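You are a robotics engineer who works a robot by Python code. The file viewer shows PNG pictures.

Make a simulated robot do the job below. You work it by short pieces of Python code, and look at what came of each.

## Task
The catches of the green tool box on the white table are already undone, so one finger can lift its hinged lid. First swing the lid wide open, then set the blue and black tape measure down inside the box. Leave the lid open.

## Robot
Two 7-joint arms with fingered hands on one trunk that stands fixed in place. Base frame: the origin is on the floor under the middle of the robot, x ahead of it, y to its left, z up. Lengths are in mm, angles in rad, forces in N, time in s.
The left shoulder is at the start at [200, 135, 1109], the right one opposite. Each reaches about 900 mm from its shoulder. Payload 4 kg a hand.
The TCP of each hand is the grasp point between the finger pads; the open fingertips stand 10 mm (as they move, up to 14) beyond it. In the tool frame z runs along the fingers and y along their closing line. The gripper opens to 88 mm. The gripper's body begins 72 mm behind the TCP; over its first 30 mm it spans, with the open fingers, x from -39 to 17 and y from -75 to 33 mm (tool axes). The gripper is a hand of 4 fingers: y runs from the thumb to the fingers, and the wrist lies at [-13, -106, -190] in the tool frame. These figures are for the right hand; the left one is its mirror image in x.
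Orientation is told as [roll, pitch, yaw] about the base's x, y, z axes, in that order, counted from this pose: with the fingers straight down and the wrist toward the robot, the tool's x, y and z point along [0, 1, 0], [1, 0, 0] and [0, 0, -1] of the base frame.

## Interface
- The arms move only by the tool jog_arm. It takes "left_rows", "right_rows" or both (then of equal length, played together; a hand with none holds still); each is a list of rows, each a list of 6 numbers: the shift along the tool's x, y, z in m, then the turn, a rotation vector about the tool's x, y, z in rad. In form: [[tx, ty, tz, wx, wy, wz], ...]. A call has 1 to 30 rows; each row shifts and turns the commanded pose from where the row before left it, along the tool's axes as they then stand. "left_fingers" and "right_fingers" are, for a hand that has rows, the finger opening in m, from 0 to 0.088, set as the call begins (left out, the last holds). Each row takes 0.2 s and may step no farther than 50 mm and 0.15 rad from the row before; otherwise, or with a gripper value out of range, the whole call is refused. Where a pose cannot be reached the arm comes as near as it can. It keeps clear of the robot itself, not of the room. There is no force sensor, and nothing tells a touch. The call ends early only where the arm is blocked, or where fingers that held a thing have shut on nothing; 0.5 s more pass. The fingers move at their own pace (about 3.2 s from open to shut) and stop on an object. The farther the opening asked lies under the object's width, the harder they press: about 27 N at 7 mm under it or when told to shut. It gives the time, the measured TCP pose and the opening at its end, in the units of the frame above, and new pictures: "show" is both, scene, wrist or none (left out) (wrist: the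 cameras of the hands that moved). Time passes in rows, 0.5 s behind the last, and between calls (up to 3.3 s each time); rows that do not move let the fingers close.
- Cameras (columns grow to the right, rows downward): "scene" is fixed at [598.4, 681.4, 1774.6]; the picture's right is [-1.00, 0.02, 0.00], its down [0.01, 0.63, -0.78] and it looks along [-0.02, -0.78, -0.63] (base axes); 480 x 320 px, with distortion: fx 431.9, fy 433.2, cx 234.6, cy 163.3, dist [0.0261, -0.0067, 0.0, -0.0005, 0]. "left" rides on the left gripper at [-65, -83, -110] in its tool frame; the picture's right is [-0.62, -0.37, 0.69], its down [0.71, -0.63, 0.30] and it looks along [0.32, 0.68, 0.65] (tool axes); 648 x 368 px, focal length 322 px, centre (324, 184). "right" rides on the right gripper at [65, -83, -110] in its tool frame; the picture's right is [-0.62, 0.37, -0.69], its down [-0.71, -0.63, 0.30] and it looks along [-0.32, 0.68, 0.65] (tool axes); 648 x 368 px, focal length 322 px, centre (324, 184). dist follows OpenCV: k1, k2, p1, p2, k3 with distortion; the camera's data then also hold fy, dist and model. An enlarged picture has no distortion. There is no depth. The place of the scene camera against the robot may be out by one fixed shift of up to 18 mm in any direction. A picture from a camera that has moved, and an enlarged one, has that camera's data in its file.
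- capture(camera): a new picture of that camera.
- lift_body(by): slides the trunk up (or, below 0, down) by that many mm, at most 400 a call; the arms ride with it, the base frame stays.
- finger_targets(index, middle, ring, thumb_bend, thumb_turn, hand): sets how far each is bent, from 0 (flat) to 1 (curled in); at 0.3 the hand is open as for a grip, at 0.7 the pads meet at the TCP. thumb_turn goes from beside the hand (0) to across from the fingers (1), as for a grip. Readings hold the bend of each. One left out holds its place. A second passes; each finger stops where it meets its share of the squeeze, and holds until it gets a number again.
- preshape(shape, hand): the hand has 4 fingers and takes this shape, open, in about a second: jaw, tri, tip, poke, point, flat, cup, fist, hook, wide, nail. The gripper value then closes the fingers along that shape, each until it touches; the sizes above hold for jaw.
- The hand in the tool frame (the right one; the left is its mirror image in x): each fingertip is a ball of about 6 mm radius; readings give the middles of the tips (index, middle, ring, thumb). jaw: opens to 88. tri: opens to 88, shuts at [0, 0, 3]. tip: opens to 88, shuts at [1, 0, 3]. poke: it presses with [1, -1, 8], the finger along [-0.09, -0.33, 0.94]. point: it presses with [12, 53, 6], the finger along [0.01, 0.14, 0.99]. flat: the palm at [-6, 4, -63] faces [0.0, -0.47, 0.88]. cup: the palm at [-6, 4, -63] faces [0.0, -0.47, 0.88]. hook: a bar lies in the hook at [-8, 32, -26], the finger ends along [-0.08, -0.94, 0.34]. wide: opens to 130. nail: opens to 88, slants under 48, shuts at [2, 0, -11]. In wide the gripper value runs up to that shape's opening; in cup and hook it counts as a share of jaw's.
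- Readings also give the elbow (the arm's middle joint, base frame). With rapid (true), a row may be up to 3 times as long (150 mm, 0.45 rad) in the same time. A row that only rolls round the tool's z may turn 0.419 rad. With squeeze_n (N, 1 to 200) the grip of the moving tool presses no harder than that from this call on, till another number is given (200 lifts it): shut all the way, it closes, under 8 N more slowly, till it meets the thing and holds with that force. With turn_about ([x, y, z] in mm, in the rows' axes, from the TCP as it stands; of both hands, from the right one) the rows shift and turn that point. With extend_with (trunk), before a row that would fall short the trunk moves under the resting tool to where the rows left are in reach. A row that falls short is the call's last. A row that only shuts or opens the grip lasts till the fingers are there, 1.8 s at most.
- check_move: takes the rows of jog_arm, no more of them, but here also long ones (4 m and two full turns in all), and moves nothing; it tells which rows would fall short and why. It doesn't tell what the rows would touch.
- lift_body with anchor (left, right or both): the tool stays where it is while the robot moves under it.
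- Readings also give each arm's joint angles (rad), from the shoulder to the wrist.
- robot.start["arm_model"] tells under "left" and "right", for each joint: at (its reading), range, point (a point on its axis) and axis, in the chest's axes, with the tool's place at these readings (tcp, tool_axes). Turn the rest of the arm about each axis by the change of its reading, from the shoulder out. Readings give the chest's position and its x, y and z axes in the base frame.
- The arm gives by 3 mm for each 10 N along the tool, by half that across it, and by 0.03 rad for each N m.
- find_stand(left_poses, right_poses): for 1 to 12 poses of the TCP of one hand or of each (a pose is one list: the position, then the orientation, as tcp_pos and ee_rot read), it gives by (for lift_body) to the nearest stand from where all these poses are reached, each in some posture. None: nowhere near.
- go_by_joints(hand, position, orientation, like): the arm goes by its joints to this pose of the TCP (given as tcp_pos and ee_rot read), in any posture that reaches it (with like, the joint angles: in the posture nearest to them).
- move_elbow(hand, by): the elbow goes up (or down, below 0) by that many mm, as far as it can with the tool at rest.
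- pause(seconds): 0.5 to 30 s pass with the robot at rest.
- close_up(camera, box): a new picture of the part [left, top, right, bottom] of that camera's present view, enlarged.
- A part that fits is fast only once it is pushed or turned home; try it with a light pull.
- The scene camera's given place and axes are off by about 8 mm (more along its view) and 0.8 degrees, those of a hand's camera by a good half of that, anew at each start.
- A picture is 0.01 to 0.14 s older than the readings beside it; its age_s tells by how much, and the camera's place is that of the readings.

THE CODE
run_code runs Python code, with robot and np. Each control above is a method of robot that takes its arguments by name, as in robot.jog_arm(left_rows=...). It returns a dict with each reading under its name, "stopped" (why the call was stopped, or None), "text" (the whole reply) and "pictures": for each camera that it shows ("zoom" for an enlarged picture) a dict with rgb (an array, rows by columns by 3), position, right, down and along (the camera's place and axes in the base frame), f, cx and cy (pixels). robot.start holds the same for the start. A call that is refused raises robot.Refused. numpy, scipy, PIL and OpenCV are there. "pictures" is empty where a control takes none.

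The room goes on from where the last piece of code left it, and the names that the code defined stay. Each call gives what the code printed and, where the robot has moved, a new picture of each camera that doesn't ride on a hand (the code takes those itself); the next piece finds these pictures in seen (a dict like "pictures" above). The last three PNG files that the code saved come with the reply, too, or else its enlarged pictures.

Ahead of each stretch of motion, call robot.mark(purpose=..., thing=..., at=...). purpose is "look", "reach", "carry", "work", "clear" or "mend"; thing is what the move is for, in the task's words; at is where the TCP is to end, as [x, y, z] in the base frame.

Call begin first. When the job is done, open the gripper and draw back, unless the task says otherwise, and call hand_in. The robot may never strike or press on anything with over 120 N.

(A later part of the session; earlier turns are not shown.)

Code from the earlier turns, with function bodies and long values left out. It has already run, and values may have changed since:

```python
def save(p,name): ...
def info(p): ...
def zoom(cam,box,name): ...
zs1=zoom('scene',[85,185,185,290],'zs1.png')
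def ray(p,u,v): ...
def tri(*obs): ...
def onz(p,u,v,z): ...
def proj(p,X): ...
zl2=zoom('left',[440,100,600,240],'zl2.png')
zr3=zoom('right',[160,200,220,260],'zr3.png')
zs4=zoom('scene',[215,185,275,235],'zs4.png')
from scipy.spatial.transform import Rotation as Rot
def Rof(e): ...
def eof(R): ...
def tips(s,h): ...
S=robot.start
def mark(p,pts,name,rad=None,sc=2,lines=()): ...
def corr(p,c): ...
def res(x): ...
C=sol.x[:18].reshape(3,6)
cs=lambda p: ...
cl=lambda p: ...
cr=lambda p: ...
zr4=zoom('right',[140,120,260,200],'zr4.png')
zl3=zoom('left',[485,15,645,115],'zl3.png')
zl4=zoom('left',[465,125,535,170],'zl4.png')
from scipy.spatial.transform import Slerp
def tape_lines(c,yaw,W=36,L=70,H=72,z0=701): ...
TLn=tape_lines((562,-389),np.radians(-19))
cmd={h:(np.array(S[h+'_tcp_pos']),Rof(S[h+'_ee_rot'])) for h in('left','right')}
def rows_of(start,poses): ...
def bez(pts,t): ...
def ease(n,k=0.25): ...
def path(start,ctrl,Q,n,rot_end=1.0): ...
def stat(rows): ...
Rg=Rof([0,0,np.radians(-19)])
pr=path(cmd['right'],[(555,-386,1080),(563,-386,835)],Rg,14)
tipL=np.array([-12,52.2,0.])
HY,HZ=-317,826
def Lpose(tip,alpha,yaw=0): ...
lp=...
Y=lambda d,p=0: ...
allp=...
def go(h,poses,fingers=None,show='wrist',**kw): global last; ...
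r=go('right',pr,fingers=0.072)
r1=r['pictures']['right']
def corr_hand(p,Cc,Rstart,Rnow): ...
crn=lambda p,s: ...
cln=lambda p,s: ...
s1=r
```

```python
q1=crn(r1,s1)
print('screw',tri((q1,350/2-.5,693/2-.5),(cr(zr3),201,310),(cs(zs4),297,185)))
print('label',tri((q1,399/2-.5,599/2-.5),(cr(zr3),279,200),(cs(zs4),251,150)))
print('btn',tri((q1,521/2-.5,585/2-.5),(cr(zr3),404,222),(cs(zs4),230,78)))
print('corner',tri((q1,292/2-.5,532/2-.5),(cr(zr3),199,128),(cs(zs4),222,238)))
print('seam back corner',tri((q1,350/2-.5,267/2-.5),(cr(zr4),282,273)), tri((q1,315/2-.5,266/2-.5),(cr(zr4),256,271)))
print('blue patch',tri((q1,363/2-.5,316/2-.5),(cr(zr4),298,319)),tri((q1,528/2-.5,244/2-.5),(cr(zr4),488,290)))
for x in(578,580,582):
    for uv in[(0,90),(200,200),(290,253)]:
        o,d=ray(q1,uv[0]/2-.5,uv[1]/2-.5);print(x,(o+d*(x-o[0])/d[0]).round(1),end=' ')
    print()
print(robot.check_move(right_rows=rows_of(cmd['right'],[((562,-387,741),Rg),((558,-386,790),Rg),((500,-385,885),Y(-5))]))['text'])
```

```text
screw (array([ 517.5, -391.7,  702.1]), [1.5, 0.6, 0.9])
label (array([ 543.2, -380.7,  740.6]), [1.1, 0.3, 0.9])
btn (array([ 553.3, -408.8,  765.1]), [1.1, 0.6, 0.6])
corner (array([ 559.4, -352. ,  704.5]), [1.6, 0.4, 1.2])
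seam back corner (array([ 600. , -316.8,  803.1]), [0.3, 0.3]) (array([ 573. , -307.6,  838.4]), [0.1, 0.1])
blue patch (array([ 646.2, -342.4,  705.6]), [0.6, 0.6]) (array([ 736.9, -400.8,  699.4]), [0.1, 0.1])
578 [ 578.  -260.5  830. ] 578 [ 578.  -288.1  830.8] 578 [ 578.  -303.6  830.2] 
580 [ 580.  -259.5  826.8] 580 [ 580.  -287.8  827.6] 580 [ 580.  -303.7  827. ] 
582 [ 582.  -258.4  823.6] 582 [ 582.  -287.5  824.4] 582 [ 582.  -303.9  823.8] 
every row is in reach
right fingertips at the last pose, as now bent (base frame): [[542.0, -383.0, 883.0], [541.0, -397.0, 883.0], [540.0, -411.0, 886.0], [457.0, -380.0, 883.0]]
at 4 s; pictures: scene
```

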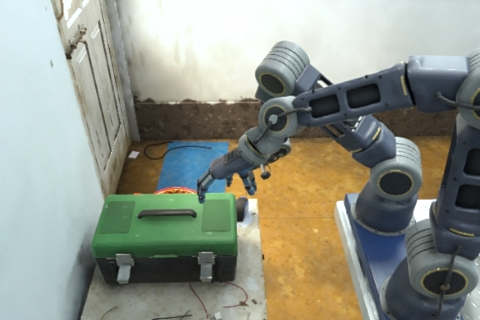

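```python
G=np.array([563.5,-383.5,742.])
robot.mark(purpose='reach',thing='blue and black tape measure',at=G.tolist())
r=go('right',path(cmd['right'],[G],Rg,5),show=None)
r=go('right',[cmd['right']],fingers=0.0,squeeze_n=20)
s2=r;r2=r['pictures']['right'];mark(crn(r2,r),tips(r,'right'),'r2.png',6,2,lines=tape_lines((561,-387),np.radians(-19),W=34,H=70,z0=702))
```

```text
(5, np.float64(0.0245), np.float64(0.0)) stopped: None cmd [ 563.5 -383.5  742. ] [ 0.     0.    -0.332]
{'clock': 5.2, 'right_tcp_pos': [562.3, -380.8, 743.4], 'right_ee_rot': [0.003, 0.004, -0.332], 'right_finger_gap': 72.2, 'right_shape': 'jaw', 'right_bend': [0.37, 0.38, 0.37, 0.37, 0.98], 'right_fingertips': [[4.7, 41.9, 3.2], [-9.3, 40.9, 3.4], [-24.1, 42.1, 0.4], [0.3, -42.8, 3.3]], 'right_joint angles': [0.251, 1.159, -0.494, 2.173, 2.59, 0.935, -2.606], 'right_elbow': [525.2, -239.2, 1224.9], "right joints allow a turn about the tool's z of": [0.524, -3.84], 'chest position': [201.3, -1.5, 1108.9]}
(1, np.float64(0.0), np.float64(0.0)) stopped: None cmd [ 563.5 -383.5  742. ] [ 0.     0.    -0.332]
{'clock': 7.7, 'right_tcp_pos': [562.4, -380.6, 743.7], 'right_ee_rot': [0.003, 0.001, -0.33], 'right_finger_gap': 23.2, 'right_shape': 'jaw', 'right_bend': [0.59, 0.59, 0.6, 0.57, 1.0], 'right_fingertips': [[4.3, 17.9, 3.3], [-8.5, 18.0, 2.5], [-24.2, 18.1, 0.2], [0.4, -21.3, 2.7]], 'right_joint angles': [0.251, 1.157, -0.494, 2.175, 2.59, 0.937, -2.608], 'right_elbow': [524.2, -235.7, 1224.1], "right joints allow a turn about the tool's z of": [0.524, -3.84], 'chest position': [201.3, -1.5, 1108.9]}
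at 8 s; pictures: scene, r2.png
```

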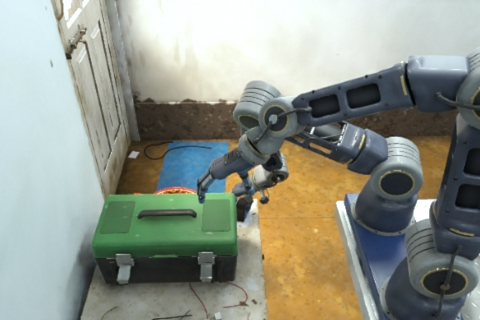

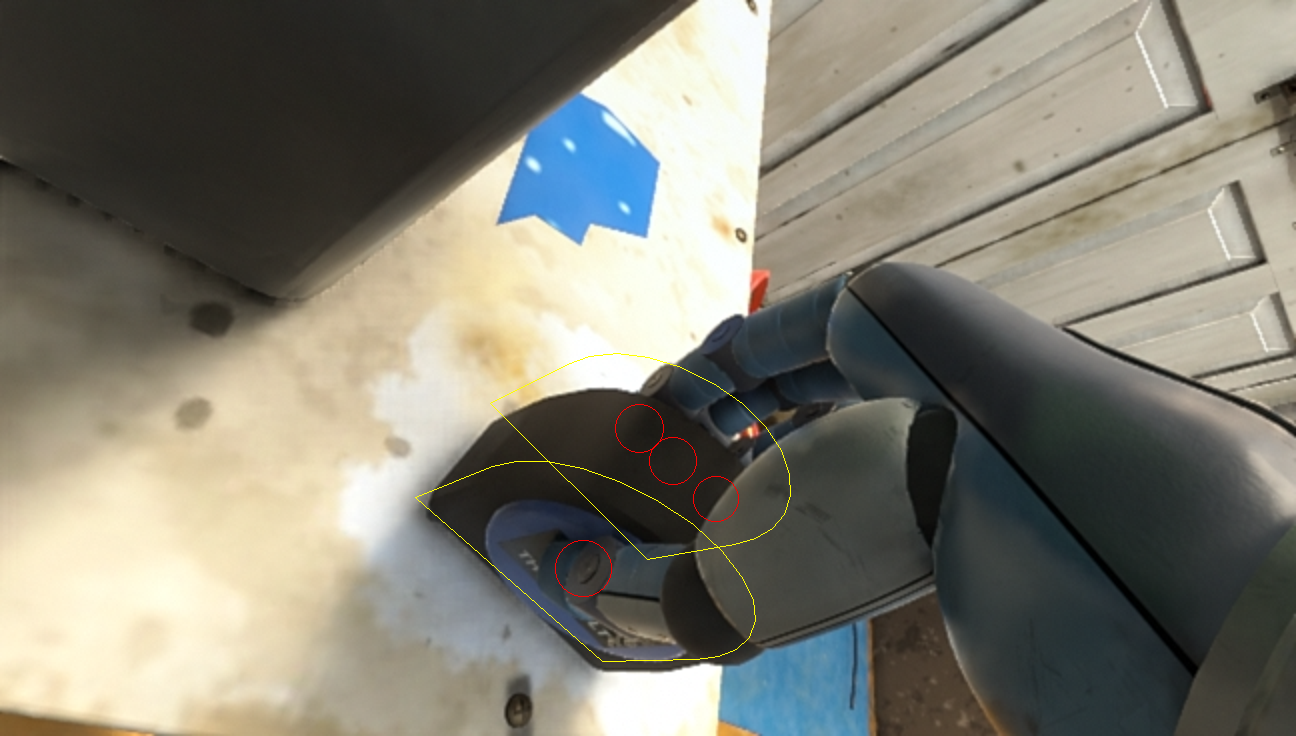

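```python
Wt=[502,-380,888]
pw=path(cmd['right'],[(563,-383,830),Wt],Y(3),8)
sl=Slerp([0,1],Rot.from_matrix([Rg,Y(3)]))
pw=[(p,sl(np.clip((p[2]-765)/(888-765),0,1)).as_matrix()) for p,Q in pw]
print(robot.check_move(right_rows=rows_of(cmd['right'],pw))['text'])
robot.mark(purpose='carry',thing='blue and black tape measure',at=Wt)
r=go('right',pw)
s3=r;r3=r['pictures']['right'];save(r3,'r3.png')
```

```text
every row is in reach
right fingertips at the last pose, as now bent (base frame): [[520.0, -374.0, 885.0], [521.0, -387.0, 886.0], [521.0, -402.0, 889.0], [481.0, -379.0, 886.0]]
(8, np.float64(0.0272), np.float64(0.083)) stopped: None cmd [ 502. -380.  888.] [0.    0.    0.052]
{'clock': 9.7, 'right_tcp_pos': [501.9, -378.0, 890.7], 'right_ee_rot': [0.002, -0.001, 0.054], 'right_finger_gap': 22.8, 'right_shape': 'jaw', 'right_bend': [0.59, 0.59, 0.6, 0.57, 1.0], 'right_fingertips': [[4.3, 17.9, 3.3], [-8.5, 18.0, 2.5], [-22.7, 18.2, 0.3], [0.1, -20.8, 2.5]], 'right_joint angles': [0.276, 0.761, -0.763, 2.365, 1.894, 1.019, -2.625], 'right_elbow': [451.2, -234.7, 1351.5], "right joints allow a turn about the tool's z of": [1.222, -3.491], 'chest position': [201.2, -1.5, 1109.0]}
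at 10 s; pictures: scene, r3.png
```

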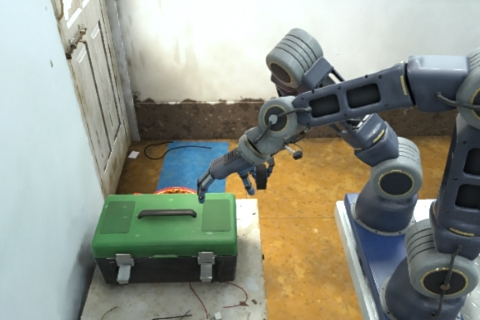

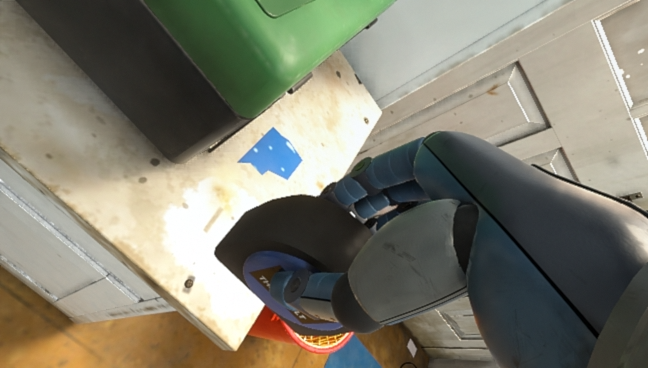

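```python
zr8=zoom('right',[220,10,400,130],'zr8.png')
def Lpose(tip,alpha,beta=20):
    # alpha: finger pitch below the horizontal; beta: hand swung about its own x so the wrist lies more behind the finger
    Q=Rof([np.radians(alpha-90),0,0])@Rot.from_rotvec([np.radians(beta),0,0]).as_matrix();return (np.array(tip,float)-Q@tipL,Q)
lp=[Lpose((785,-70,815),25),Lpose((785,-106,812),25)]+[Lpose((785,HY+195*np.cos(np.radians(t)),HZ+195*np.sin(np.radians(t))),25+t*0.4) for t in range(10,121,10)]
for p,Q in lp[::3]: print(p.round(),(p+Q@[13,-106,-190]).round(),(p+Q@[-65,-83,-110]).round(),Q@[0,.14,.99])
print(robot.check_move(left_rows=rows_of(cmd['left'],lp))['text'])
```

```text
zr8.png {'position': [416.2, -317.4, 1000.0], 'right': [0.3988, -0.603, 0.691], 'down': [-0.5926, -0.7445, -0.3076], 'along': [0.6998, -0.2868, -0.6542], 'f': 988.7, 'cx': 366.9, 'cy': 533.6, 'age_s': 0.044} (368, 648, 3)
[736. -49. 812.] [701. 151. 891.] [696.  43. 926.] [-0.207 -0.887 -0.413]
[ 736. -112.  892.] [701.  75. 998.] [ 696.  -37. 1019.] [-0.207 -0.82  -0.533]
[ 736. -171.  980.] [ 701.   -9. 1122.] [ 696. -123. 1119.] [-0.207 -0.692 -0.692]
[ 736. -263. 1026.] [ 701. -135. 1200.] [ 696. -246. 1172.] [-0.207 -0.533 -0.82 ]
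[ 736. -366. 1022.] [ 701. -277. 1217.] [ 696. -380. 1168.] [-0.207 -0.351 -0.913]
every row is in reach
left fingertips at the last pose, as now bent (base frame): [[781.0, -408.0, 992.0], [782.0, -395.0, 987.0], [783.0, -381.0, 985.0], [688.0, -393.0, 1024.0]]
at 10 s; pictures: scene, zr8.png
```

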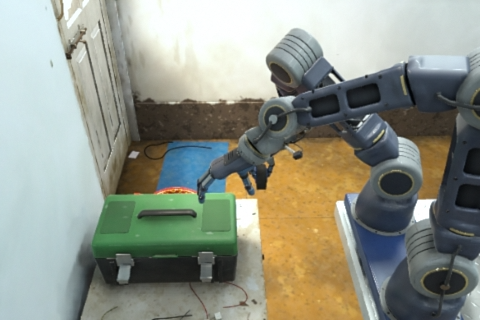

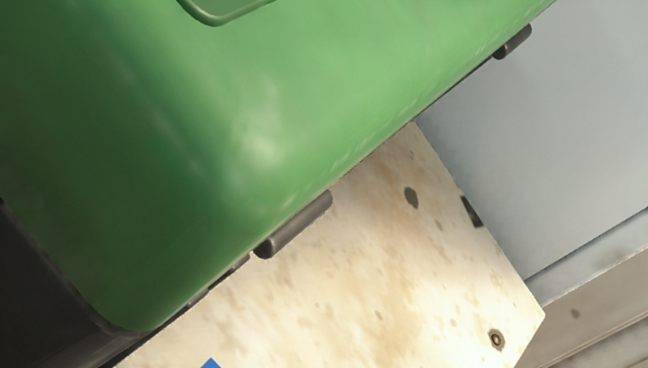

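```python
print('hinge',onz(crn(zr8,s3),263,249,827),onz(crn(zr8,s3),499,53,827))
pre=Lpose((790,-78,812),25)
robot.mark(purpose='reach',thing='lid of the green tool box',at=pre[0].round().tolist())
r=robot.preshape(shape='point',hand='left');print({k:r[k] for k in r if k.startswith('left')})
tipL=np.array(r['left_fingertips'][0]);pre=Lpose((790,-78,812),25)
pl=path(cmd['left'],[(720,10,930),pre[0]],pre[1],14,rot_end=0.92)
ck=robot.check_move(left_rows=rows_of(cmd['left'],pl))['text'];print(ck,stat(rows_of(cmd['left'],pl)))
if ck.startswith('every'):
    r=go('left',pl);s4=r;l1=r['pictures']['left']
    lip=[[(744,-110,830),(744,-103,830),(814,-103,830),(814,-110,830)],[(600,-111,827),(960,-111,827)]]
    mark(cln(l1,r),tips(r,'left'),'l1.png',6,2,lines=lip);print(tips(r,'left'))
```

```text
hinge [ 641.3 -320.3  827. ] [ 857.5 -320.   827. ]
{'left_tcp_pos': [606.8, 1.4, 1165.0], 'left_ee_rot': [-0.001, 0.0, -0.001], 'left_finger_gap': 0.0, 'left_shape': 'point', 'left_bend': [0.25, 0.98, 0.96, 1.0, 0.61], 'left_fingertips': [[-11.9, 54.1, -0.1], [8.5, -5.9, -45.5], [19.9, -9.5, -47.2], [-15.8, 28.1, -22.6]], 'left_joint angles': [-0.229, -0.038, 0.15, 2.091, -0.452, 0.524, 0.71], 'left_elbow': [221.8, 125.4, 1472.8]}
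every row is in reach
left fingertips at the last pose, as now bent (base frame): [[789.0, -78.0, 813.0], [749.0, -12.0, 821.0], [746.0, -5.0, 811.0], [773.0, -52.0, 829.0]] (14, np.float64(0.0368), np.float64(0.121))
(14, np.float64(0.0368), np.float64(0.121)) stopped: None cmd [739.1 -56.3 809. ] [-1.158  0.145 -0.319]
{'clock': 15.2, 'left_tcp_pos': [738.5, -57.7, 808.6], 'left_ee_rot': [-1.155, 0.144, -0.319], 'left_finger_gap': 0.0, 'left_shape': 'point', 'left_bend': [0.29, 1.0, 1.0, 0.99, 0.87], 'left_fingertips': [[-10.9, 50.1, 1.9], [7.9, -6.0, -47.7], [20.9, -8.3, -52.2], [-15.5, 26.0, -21.9]], 'left_joint angles': [0.621, 1.604, 0.942, 1.497, 0.511, 0.379, -0.822], 'left_elbow': [511.2, 322.5, 1073.6], "left joints allow a turn about the tool's z of": [1.396, -2.269], 'chest position': [201.6, -1.3, 1109.2]}
[[784.908 -79.495 810.519]
 [749.188 -11.915 821.376]
 [748.592  -1.853 811.736]
 [770.39  -53.727 827.656]]
at 15 s; pictures: scene, l1.png
```

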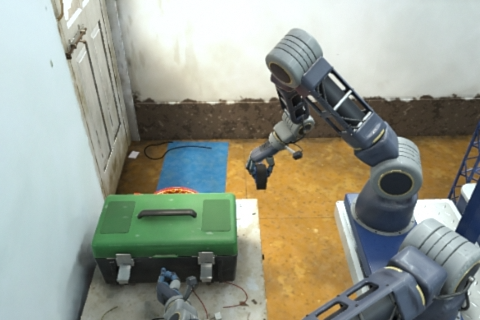

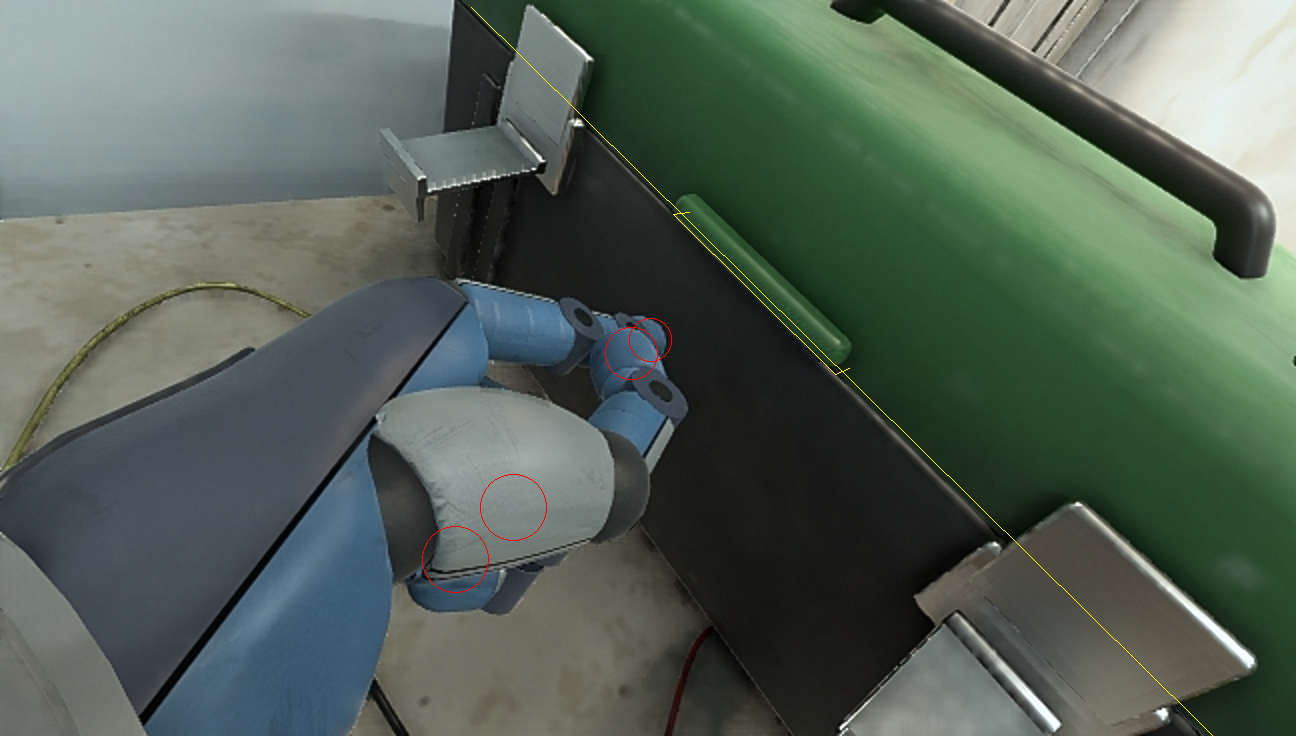

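```python
zl5=zoom('left',[285,80,465,200],'zl5.png')
zs7=zoom('scene',[125,240,205,293],'zs7.png')
mark(cln(zl5,s4),tips(s4,'left')[[0,3]],'zl5.png',6,2)
mark(cs(zs7),tips(s4,'left')[[0,3]],'zs7.png',6,2)
mark(cl(zl4),[],'zl4.png',6,2)
```

```text
zl5.png {'position': [698.4, 35.5, 922.2], 'right': [-0.5863, -0.7362, 0.3383], 'down': [-0.6933, 0.24, -0.6794], 'along': [0.419, -0.6329, -0.6512], 'f': 988.7, 'cx': 167.6, 'cy': 318.9, 'age_s': 0.025} (368, 648, 3)
zs7.png {'position': [598.4, 681.4, 1774.6], 'right': [-0.9998, 0.0222, 0.0], 'down': [0.0139, 0.6255, -0.7801], 'along': [-0.0173, -0.7799, -0.6256], 'f': 2598.5, 'cx': 657.4, 'cy': -457.5, 'age_s': 0.047} (320, 480, 3)
at 15 s; pictures: zl5.png, zs7.png, zl4.png
```

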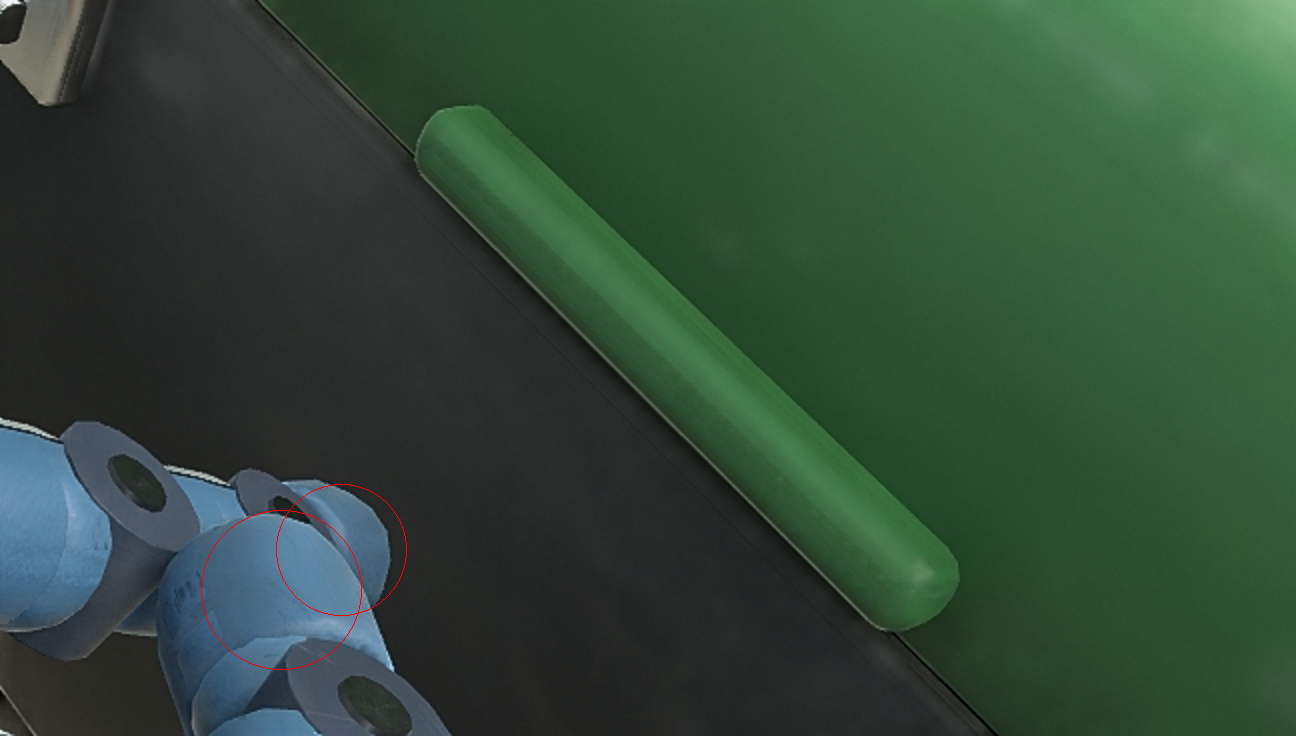

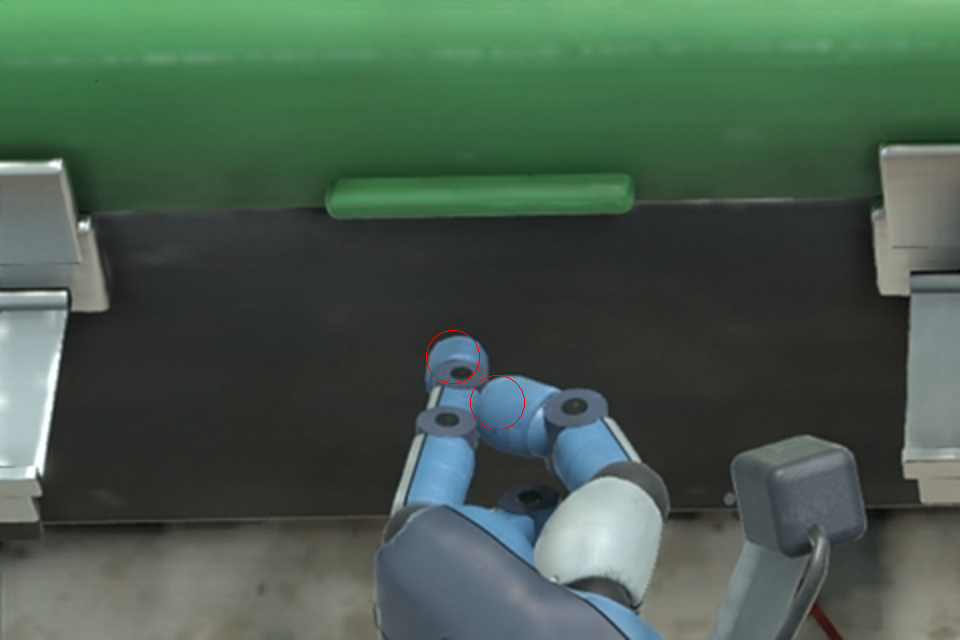

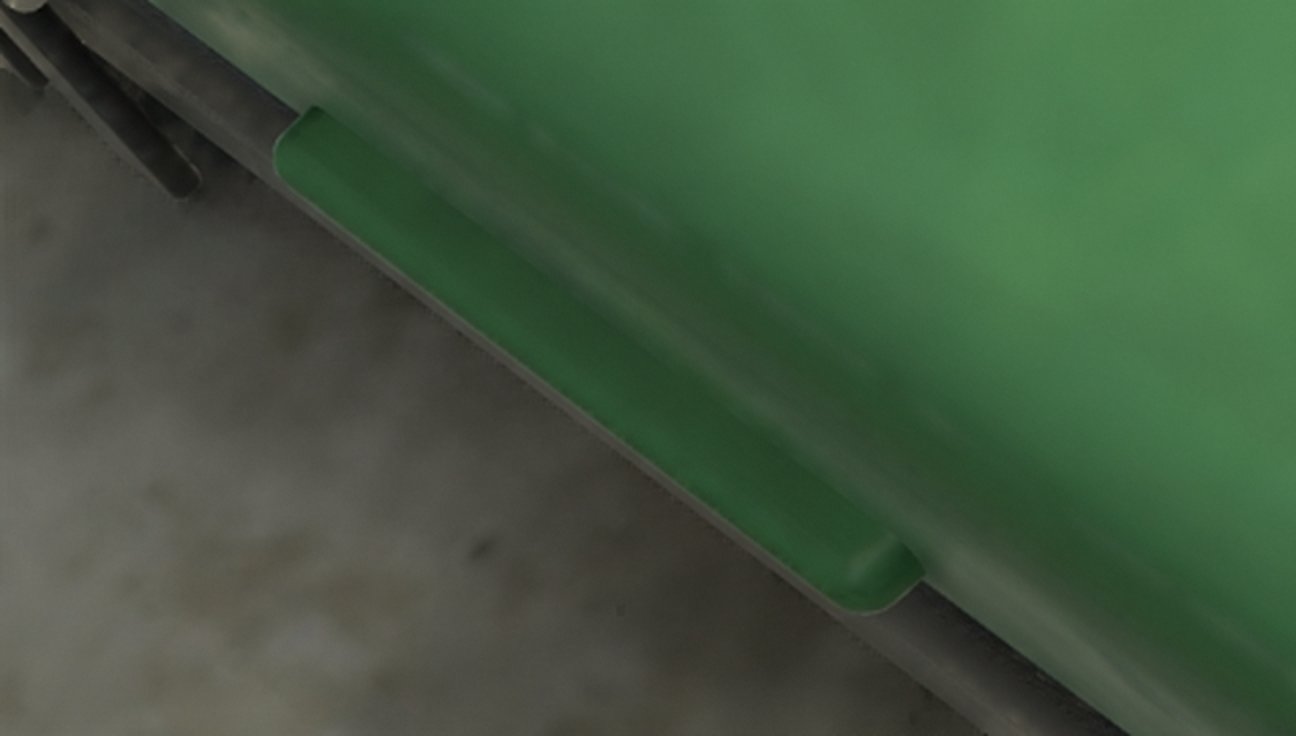

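```python
h=lambda u,v:(u/2-.5,v/2-.5)
a5=cln(zl5,s4);a1=cln(l1,s4)
print('lip near',tri((a5,*h(905,590)),(cl(zl4),*h(862,580)),(cs(zs7),*h(620,196))),tri((a5,*h(905,590)),(cs(zs7),*h(620,196))))
print('lip far',tri((a5,*h(448,150)),(cl(zl4),*h(300,155)),(cs(zs7),*h(340,201))),tri((a5,*h(448,150)),(cs(zs7),*h(340,201))))
print('plate',tri((a1,*h(1078,503)),(cs(zs7),*h(880,146)),(cl(zl2),400,225)),tri((a1,*h(592,60)),(cs(zs7),*h(62,160))),tri((a1,*h(527,5)),(cs(zs1),181,209)))
print('handle base',tri((a1,*h(1250,278)),(cl(zl3),514,322)))
def ony(p,u,v,y):
    o,d=ray(p,u,v);return np.round(o+d*(y-o[1])/d[1],1)
for y in(-108,-110,-112): print('seam',ony(a5,*h(258,0),y),ony(a5,*h(995,735),y),ony(cs(zs7),*h(700,201),y),'lip top root',ony(a5,*h(700,318),y))
print('bottom',onz(a1,*h(640,527),702),onz(a1,*h(790,735),702),onz(cs(zs7),*h(200,520),702),onz(cl(zl4),*h(985,735),702))
print('lid edge from above',onz(cl(zl4),*h(1128,735),828),onz(cl(zl4),*h(150,0),828))
```

```text
lip near (array([ 747.7, -105.4,  833.4]), [0.7, 0.5, 0.7]) (array([ 748.2, -106.7,  832.5]), [0.6, 0.6])
lip far (array([ 811.7, -105. ,  833.9]), [0.8, 0.8, 0.9]) (array([ 811.5, -105.4,  833.3]), [0.8, 0.8])
plate (array([ 687.4, -106.1,  848. ]), [0.6, 1.0, 0.7]) (array([ 872.2, -105.8,  848.8]), [0.6, 0.6]) (array([ 910.6, -104. ,  849. ]), [1.0, 1.0])
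handle base (array([ 698.2, -201.8,  881.7]), [0.0, 0.0])
seam [ 846.3 -108.   827.9] [ 735.3 -108.   827.3] [ 729.7 -108.   829.1] lip top root [ 780.  -108.   836.9]
seam [ 848.3 -110.   826.6] [ 735.7 -110.   826. ] [ 730.  -110.   826.6] lip top root [ 781.1 -110.   835.7]
seam [ 850.2 -112.   825.3] [ 736.2 -112.   824.7] [ 730.3 -112.   824.2] lip top root [ 782.1 -112.   834.5]
bottom [ 772.3 -114.4  702. ] [ 679.3 -114.2  702. ] [ 862.2 -115.9  702. ] [ 790.8 -112.6  702. ]
lid edge from above [ 725.4 -108.4  828. ] [ 839.8 -108.4  828. ]
at 15 s; pictures: none, as the robot has not moved
```

```python
tipL=np.array(s4['left_fingertips'][0])
cmd['left']=(np.array(s4['left_tcp_pos']),cmd['left'][1])
HY,HZ=-319,827;TX=784
def arc(t):
    rr=np.interp(t,[3,22],[215,203]);a=np.radians(t)
    return Lpose((TX,HY+rr*np.cos(a),HZ+rr*np.sin(a)),25+0.42*max(0,t-8))
a=[Lpose((TX,y,z),25) for y,z in[(-87,812),(-96,814),(-101.5,815.5),(-103.7,817)]]
b=[arc(t) for t in(-1.3,0.5,2.5,5,8,11.5,15,19,22,24)]
print(robot.check_move(left_rows=rows_of(cmd['left'],a+b+[arc(t) for t in range(30,115,6)]))['text'])
robot.mark(purpose='reach',thing='lid of the green tool box',at=a[-1][0].round().tolist())
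r=go('left',a);print(tips(r,'left')[0]);save(r['pictures']['left'],'l2.png')
robot.mark(purpose='work',thing='lid of the green tool box',at=arc(95)[0].round().tolist())
r=go('left',b);print(tips(r,'left')[0]);save(r['pictures']['left'],'l3.png');s5=r
save(robot.capture(camera='right')['pictures']['right'],'r4.png')
```

```text
every row is in reach
left fingertips at the last pose, as now bent (base frame): [[784.0, -400.0, 1013.0], [749.0, -360.0, 1069.0], [748.0, -346.0, 1068.0], [770.0, -393.0, 1044.0]]
(4, np.float64(0.0092), np.float64(0.0)) stopped: None cmd [737.6 -81.9 815.1] [-1.158  0.145 -0.319]
{'clock': 16.5, 'left_tcp_pos': [738.5, -80.6, 816.3], 'left_ee_rot': [-1.155, 0.144, -0.319], 'left_finger_gap': 0.0, 'left_shape': 'point', 'left_bend': [0.29, 1.0, 1.0, 0.99, 0.87], 'left_fingertips': [[-10.9, 50.1, 1.9], [7.9, -6.0, -47.7], [20.9, -8.3, -52.2], [-15.5, 26.0, -21.9]], 'left_joint angles': [0.588, 1.602, 0.97, 1.515, 0.524, 0.328, -0.815], 'left_elbow': [517.5, 308.7, 1076.4], "left joints allow a turn about the tool's z of": [1.396, -2.269], 'chest position': [201.6, -1.3, 1109.2]}
[ 784.908 -102.395  818.219]
(10, np.float64(0.0152), np.float64(0.029)) stopped: None cmd [ 737.6 -111.7  910.2] [-1.045  0.181 -0.3  ]
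{'clock': 18.9, 'left_tcp_pos': [739.7, -108.5, 912.1], 'left_ee_rot': [-1.043, 0.178, -0.293], 'left_finger_gap': 0.0, 'left_shape': 'point', 'left_bend': [0.28, 1.0, 1.0, 0.99, 0.87], 'left_fingertips': [[-12.5, 53.5, -1.0], [7.9, -6.0, -47.7], [20.9, -8.3, -52.2], [-15.5, 26.0, -21.9]], 'left_joint angles': [0.515, 1.286, 0.962, 1.663, 0.597, 0.225, -0.632], 'left_elbow': [518.9, 281.9, 1194.4], "left joints allow a turn about the tool's z of": [1.92, -2.269], 'chest position': [201.6, -1.2, 1109.2]}
[ 790.458 -129.486  913.751]
at 19 s; pictures: scene, l2.png, l3.png, r4.png
```

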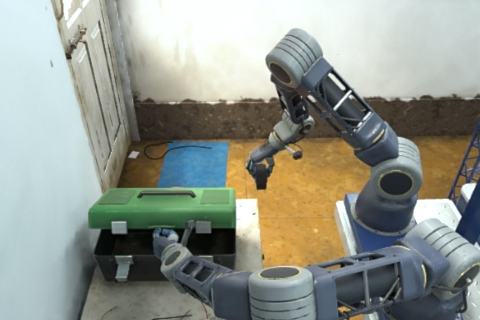

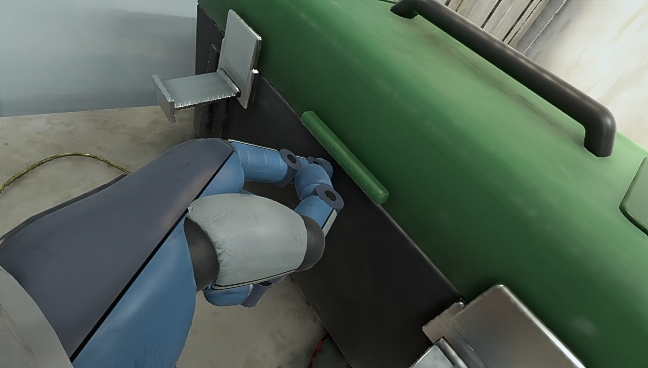

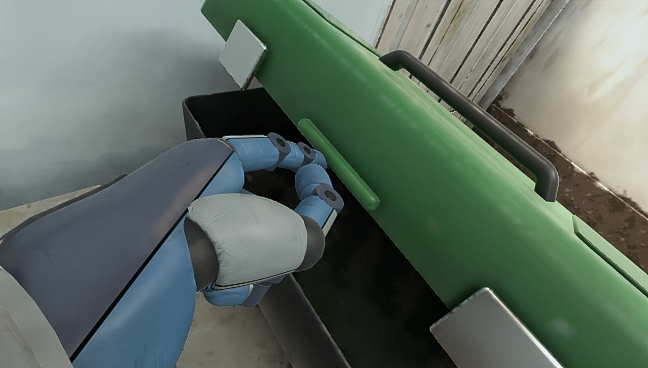

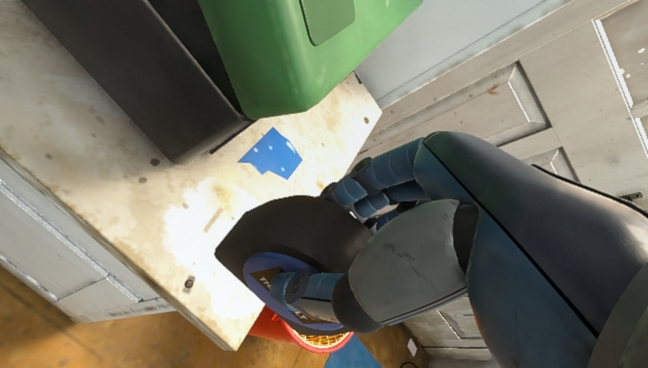

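```python
def lidpt(x,rad,n,t):
    a=np.radians(t);return (x,HY+rad*np.cos(a)-n*np.sin(a),HZ+rad*np.sin(a)+n*np.cos(a))
def lid_lines(t):
    return [[lidpt(744,209.5,3,t),lidpt(744,216.5,3,t),lidpt(815,216.5,3,t),lidpt(815,209.5,3,t)],[lidpt(700,209.5,0,t),lidpt(980,209.5,0,t),lidpt(980,4,0,t)]]
zl6=zoom('left',[240,100,420,220],'zl6.png');mark(cln(zl6,s5),tips(s5,'left')[[0,3]],'zl6.png',6,2,lines=lid_lines(26))
zs8=zoom('scene',[85,180,245,290],'zs8.png');mark(cs(zs8),tips(s5,'left')[[0,3]],'zs8.png',6,2,lines=lid_lines(26))
```

```text
zl6.png {'position': [698.4, -30.2, 1035.7], 'right': [-0.5792, -0.7763, 0.2489], 'down': [-0.6967, 0.3128, -0.6454], 'along': [0.4232, -0.5473, -0.722], 'f': 988.7, 'cx': 305.6, 'cy': 257.6, 'age_s': 0.042} (368, 648, 3)
zs8.png {'position': [598.4, 681.4, 1774.6], 'right': [-0.9998, 0.0222, 0.0], 'down': [0.0139, 0.6255, -0.7801], 'along': [-0.0173, -0.7799, -0.6256], 'f': 1262.7, 'cx': 442.7, 'cy': -48.6, 'age_s': 0.03} (320, 480, 3)
at 19 s; pictures: zl6.png, zs8.png
```

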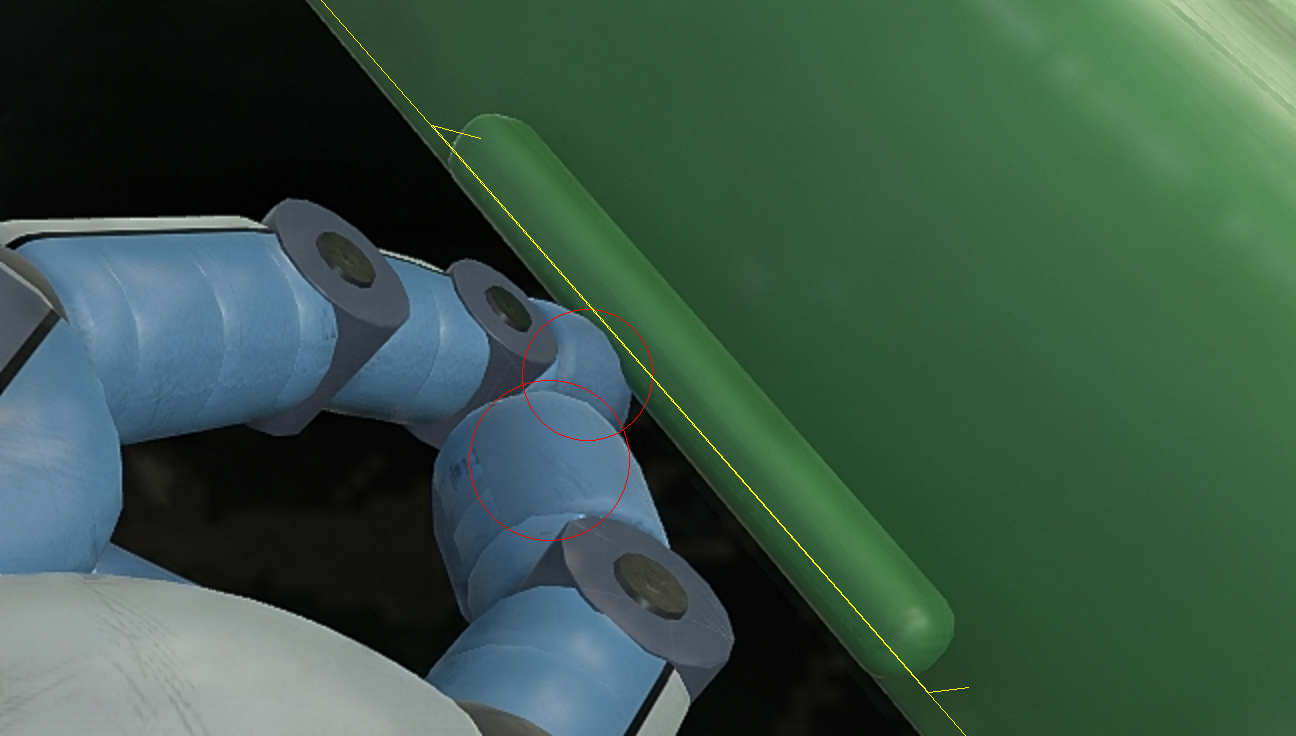

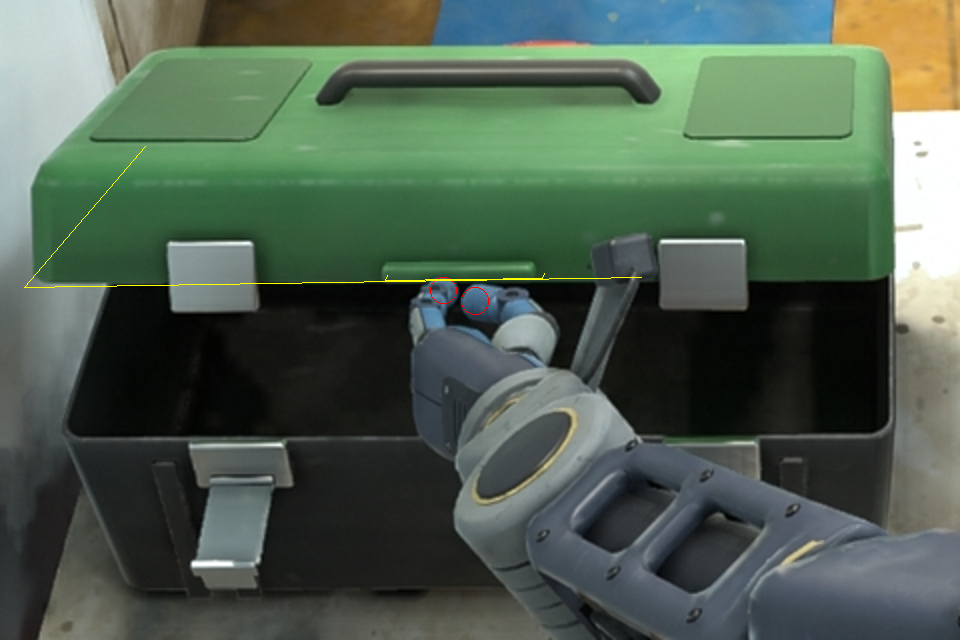

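```python
ts=[26.5,30.5,35.5,41,46.5,52,57,62,66,70,73.5,77,80,83,86,88]
b=[arc(t) for t in ts]
robot.mark(purpose='work',thing='lid of the green tool box',at=b[-1][0].round().tolist())
r=go('left',b);print(tips(r,'left')[0]);save(r['pictures']['left'],'l4.png');s6=r;l4=r['pictures']['left']
r5=robot.capture(camera='right')['pictures']['right'];save(r5,'r5.png')
```

```text
(16, np.float64(0.0202), np.float64(0.04)) stopped: None cmd [ 737.6 -292.8 1040.3] [-0.576  0.296 -0.187]
{'clock': 22.6, 'left_tcp_pos': [738.2, -291.6, 1041.3], 'left_ee_rot': [-0.575, 0.302, -0.185], 'left_finger_gap': 0.0, 'left_shape': 'point', 'left_bend': [0.29, 1.0, 1.0, 0.99, 0.87], 'left_fingertips': [[-12.6, 53.0, 0.3], [7.9, -6.0, -47.7], [20.9, -8.3, -52.2], [-15.5, 26.0, -21.9]], 'left_joint angles': [-0.49, 0.806, 0.094, 1.239, 0.389, 0.586, 0.354], 'left_elbow': [450.8, -3.4, 1334.1], "left joints allow a turn about the tool's z of": [1.745, -0.873], 'chest position': [201.5, -1.8, 1109.2]}
[ 787.893 -311.823 1031.838]
at 23 s; pictures: scene, l4.png, r5.png
```

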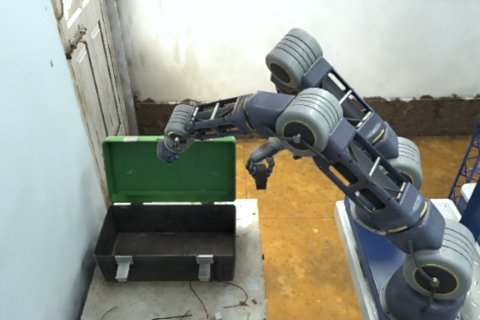

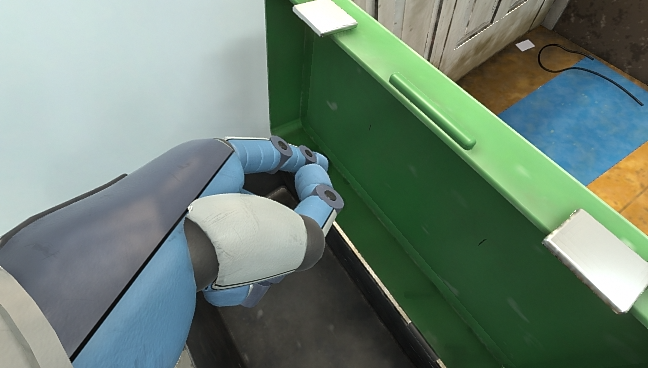

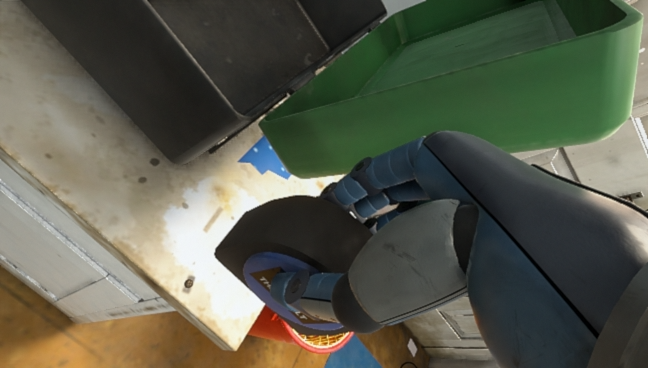

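```python
rr=robot.capture(camera='left');l5=rr['pictures']['left']
r6=robot.capture(camera='right')['pictures']['right']
for t in(100,102,104,106,108,110): print(t,proj(cln(l4,s6),lidpt(747.7,213.6,6.5,t)).round(),proj(cln(l4,s6),lidpt(811.7,213.6,6.5,t)).round())
mark(cln(l5,s6),[],'l5.png',6,1,lines=lid_lines(105))
rim=[[(580,-110,827),(980,-110,827),(980,-315,827),(580,-315,827),(580,-110,827)]]
mark(crn(r6,s6),[],'r6.png',6,1,lines=lid_lines(105)+rim)
zs9=zoom('scene',[70,120,300,295],'zs9.png');mark(cs(zs9),[(740,-205,706)],'zs9.png',6,2,lines=lid_lines(105)+rim)
print(np.abs(l5['rgb'].astype(float)-l4['rgb']).mean())
```

```text
100 [440. 154.] [364.  85.]
102 [450. 149.] [373.  81.]
104 [459. 143.] [382.  77.]
106 [467. 138.] [391.  74.]
108 [475. 134.] [399.  71.]
110 [483. 130.] [407.  69.]
zs9.png {'position': [598.4, 681.4, 1774.6], 'right': [-0.9998, 0.0222, 0.0], 'down': [0.0139, 0.6255, -0.7801], 'along': [-0.0173, -0.7799, -0.6256], 'f': 793.8, 'cx': 330.4, 'cy': 79.3, 'age_s': 0.015} (320, 480, 3)
4.803151279298622
at 23 s; pictures: l5.png, r6.png, zs9.png
```

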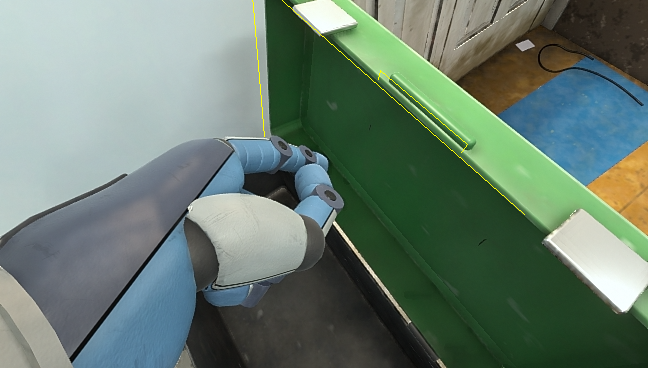

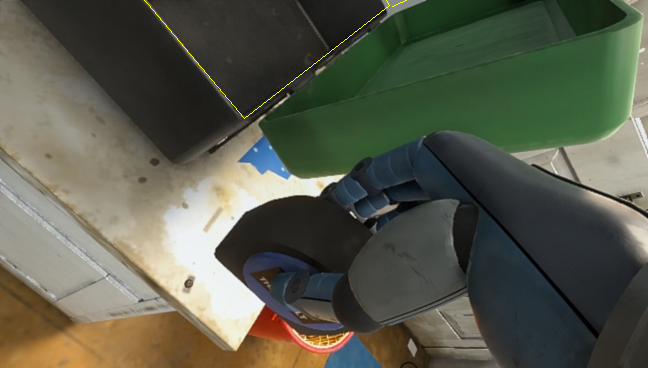

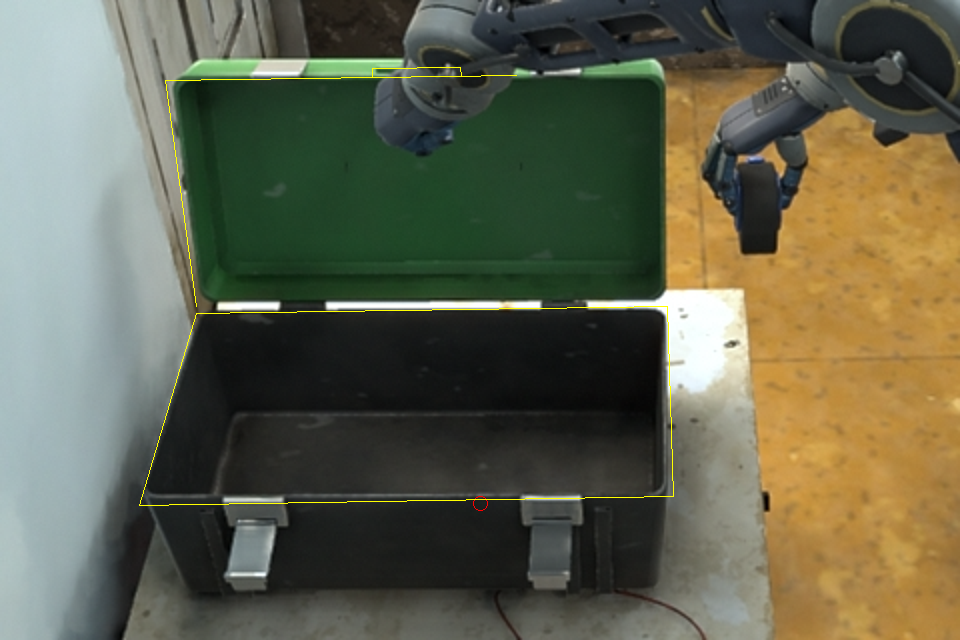

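```python
print('floor corner',tri((cs(zs9),*h(234,413)),(crn(r6,s6),329,50),(cln(l5,s6),281,189)))
for y in(-303,-306,-309): print(ony(cs(zs9),*h(450,412),y))
Le=[680,70,1110]
pl=path(cmd['left'],[(735,-150,1090),Le],Rof([-0.4,0.1,-0.1]),12)
ck=robot.check_move(left_rows=rows_of(cmd['left'],pl))['text'];print(ck,stat(rows_of(cmd['left'],pl)))
if ck.startswith('every'):
    robot.mark(purpose='clear',thing='lid of the green tool box',at=Le)
    r=go('left',pl);s7=r;l6=r['pictures']['left'];mark(cln(l6,s7),[(740,-205,706)],'l6.png',6,2,lines=rim)
    zs10=zoom('scene',[225,140,305,200],'zs10.png');mark(cs(zs10),tips(r,'right'),'zs10.png',6,2,lines=tape_lines((500.5,-384),np.radians(3),W=30,H=70,z0=890.7-41.7))
    print({k:r[k] for k in r if k.startswith('right')})
```

```text
floor corner (array([ 965.2, -307.3,  706.9]), [3.7, 3.5, 5.2])
[ 773.6 -303.   713.1]
[ 774.2 -306.   709.8]
[ 774.7 -309.   706.6]
every row is in reach
left fingertips at the last pose, as now bent (base frame): [[732.0, 55.0, 1111.0], [681.0, 97.0, 1153.0], [680.0, 111.0, 1152.0], [708.0, 63.0, 1135.0]] (12, np.float64(0.0417), np.float64(0.03))
(12, np.float64(0.0417), np.float64(0.03)) stopped: None cmd [ 680.   70. 1110.] [-0.4  0.1 -0.1]
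{'clock': 25.3, 'left_tcp_pos': [679.2, 72.1, 1111.8], 'left_ee_rot': [-0.399, 0.101, -0.102], 'left_finger_gap': 0.0, 'left_shape': 'point', 'left_bend': [0.29, 1.0, 1.0, 0.99, 0.87], 'left_fingertips': [[-12.6, 53.0, 0.3], [7.9, -6.0, -47.7], [20.9, -8.3, -52.2], [-15.5, 26.0, -21.9]], 'left_joint angles': [0.328, 0.243, 0.288, 1.967, 0.716, 0.527, -0.565], 'left_elbow': [316.5, 165.0, 1450.1], "left joints allow a turn about the tool's z of": [2.793, -2.618], 'chest position': [201.4, -1.4, 1108.5]}
zs10.png {'position': [598.4, 681.4, 1774.6], 'right': [-0.9998, 0.0222, 0.0], 'down': [0.0139, 0.6255, -0.7801], 'along': [-0.0173, -0.7799, -0.6256], 'f': 2309.8, 'cx': 77.3, 'cy': 124.1, 'age_s': 0.021} (320, 480, 3)
{'right_tcp_pos': [502.2, -378.0, 890.4], 'right_ee_rot': [0.002, -0.001, 0.054], 'right_finger_gap': 22.8, 'right_shape': 'jaw', 'right_bend': [0.59, 0.6, 0.6, 0.57, 1.0], 'right_fingertips': [[4.3, 17.9, 3.3], [-10.0, 17.8, 1.5], [-22.7, 18.2, 0.3], [-0.3, -20.0, 3.6]], 'right_joint angles': [0.276, 0.761, -0.763, 2.365, 1.892, 1.018, -2.621], 'right_elbow': [451.9, -232.3, 1352.9]}
at 25 s; pictures: scene, l6.png, zs10.png
```

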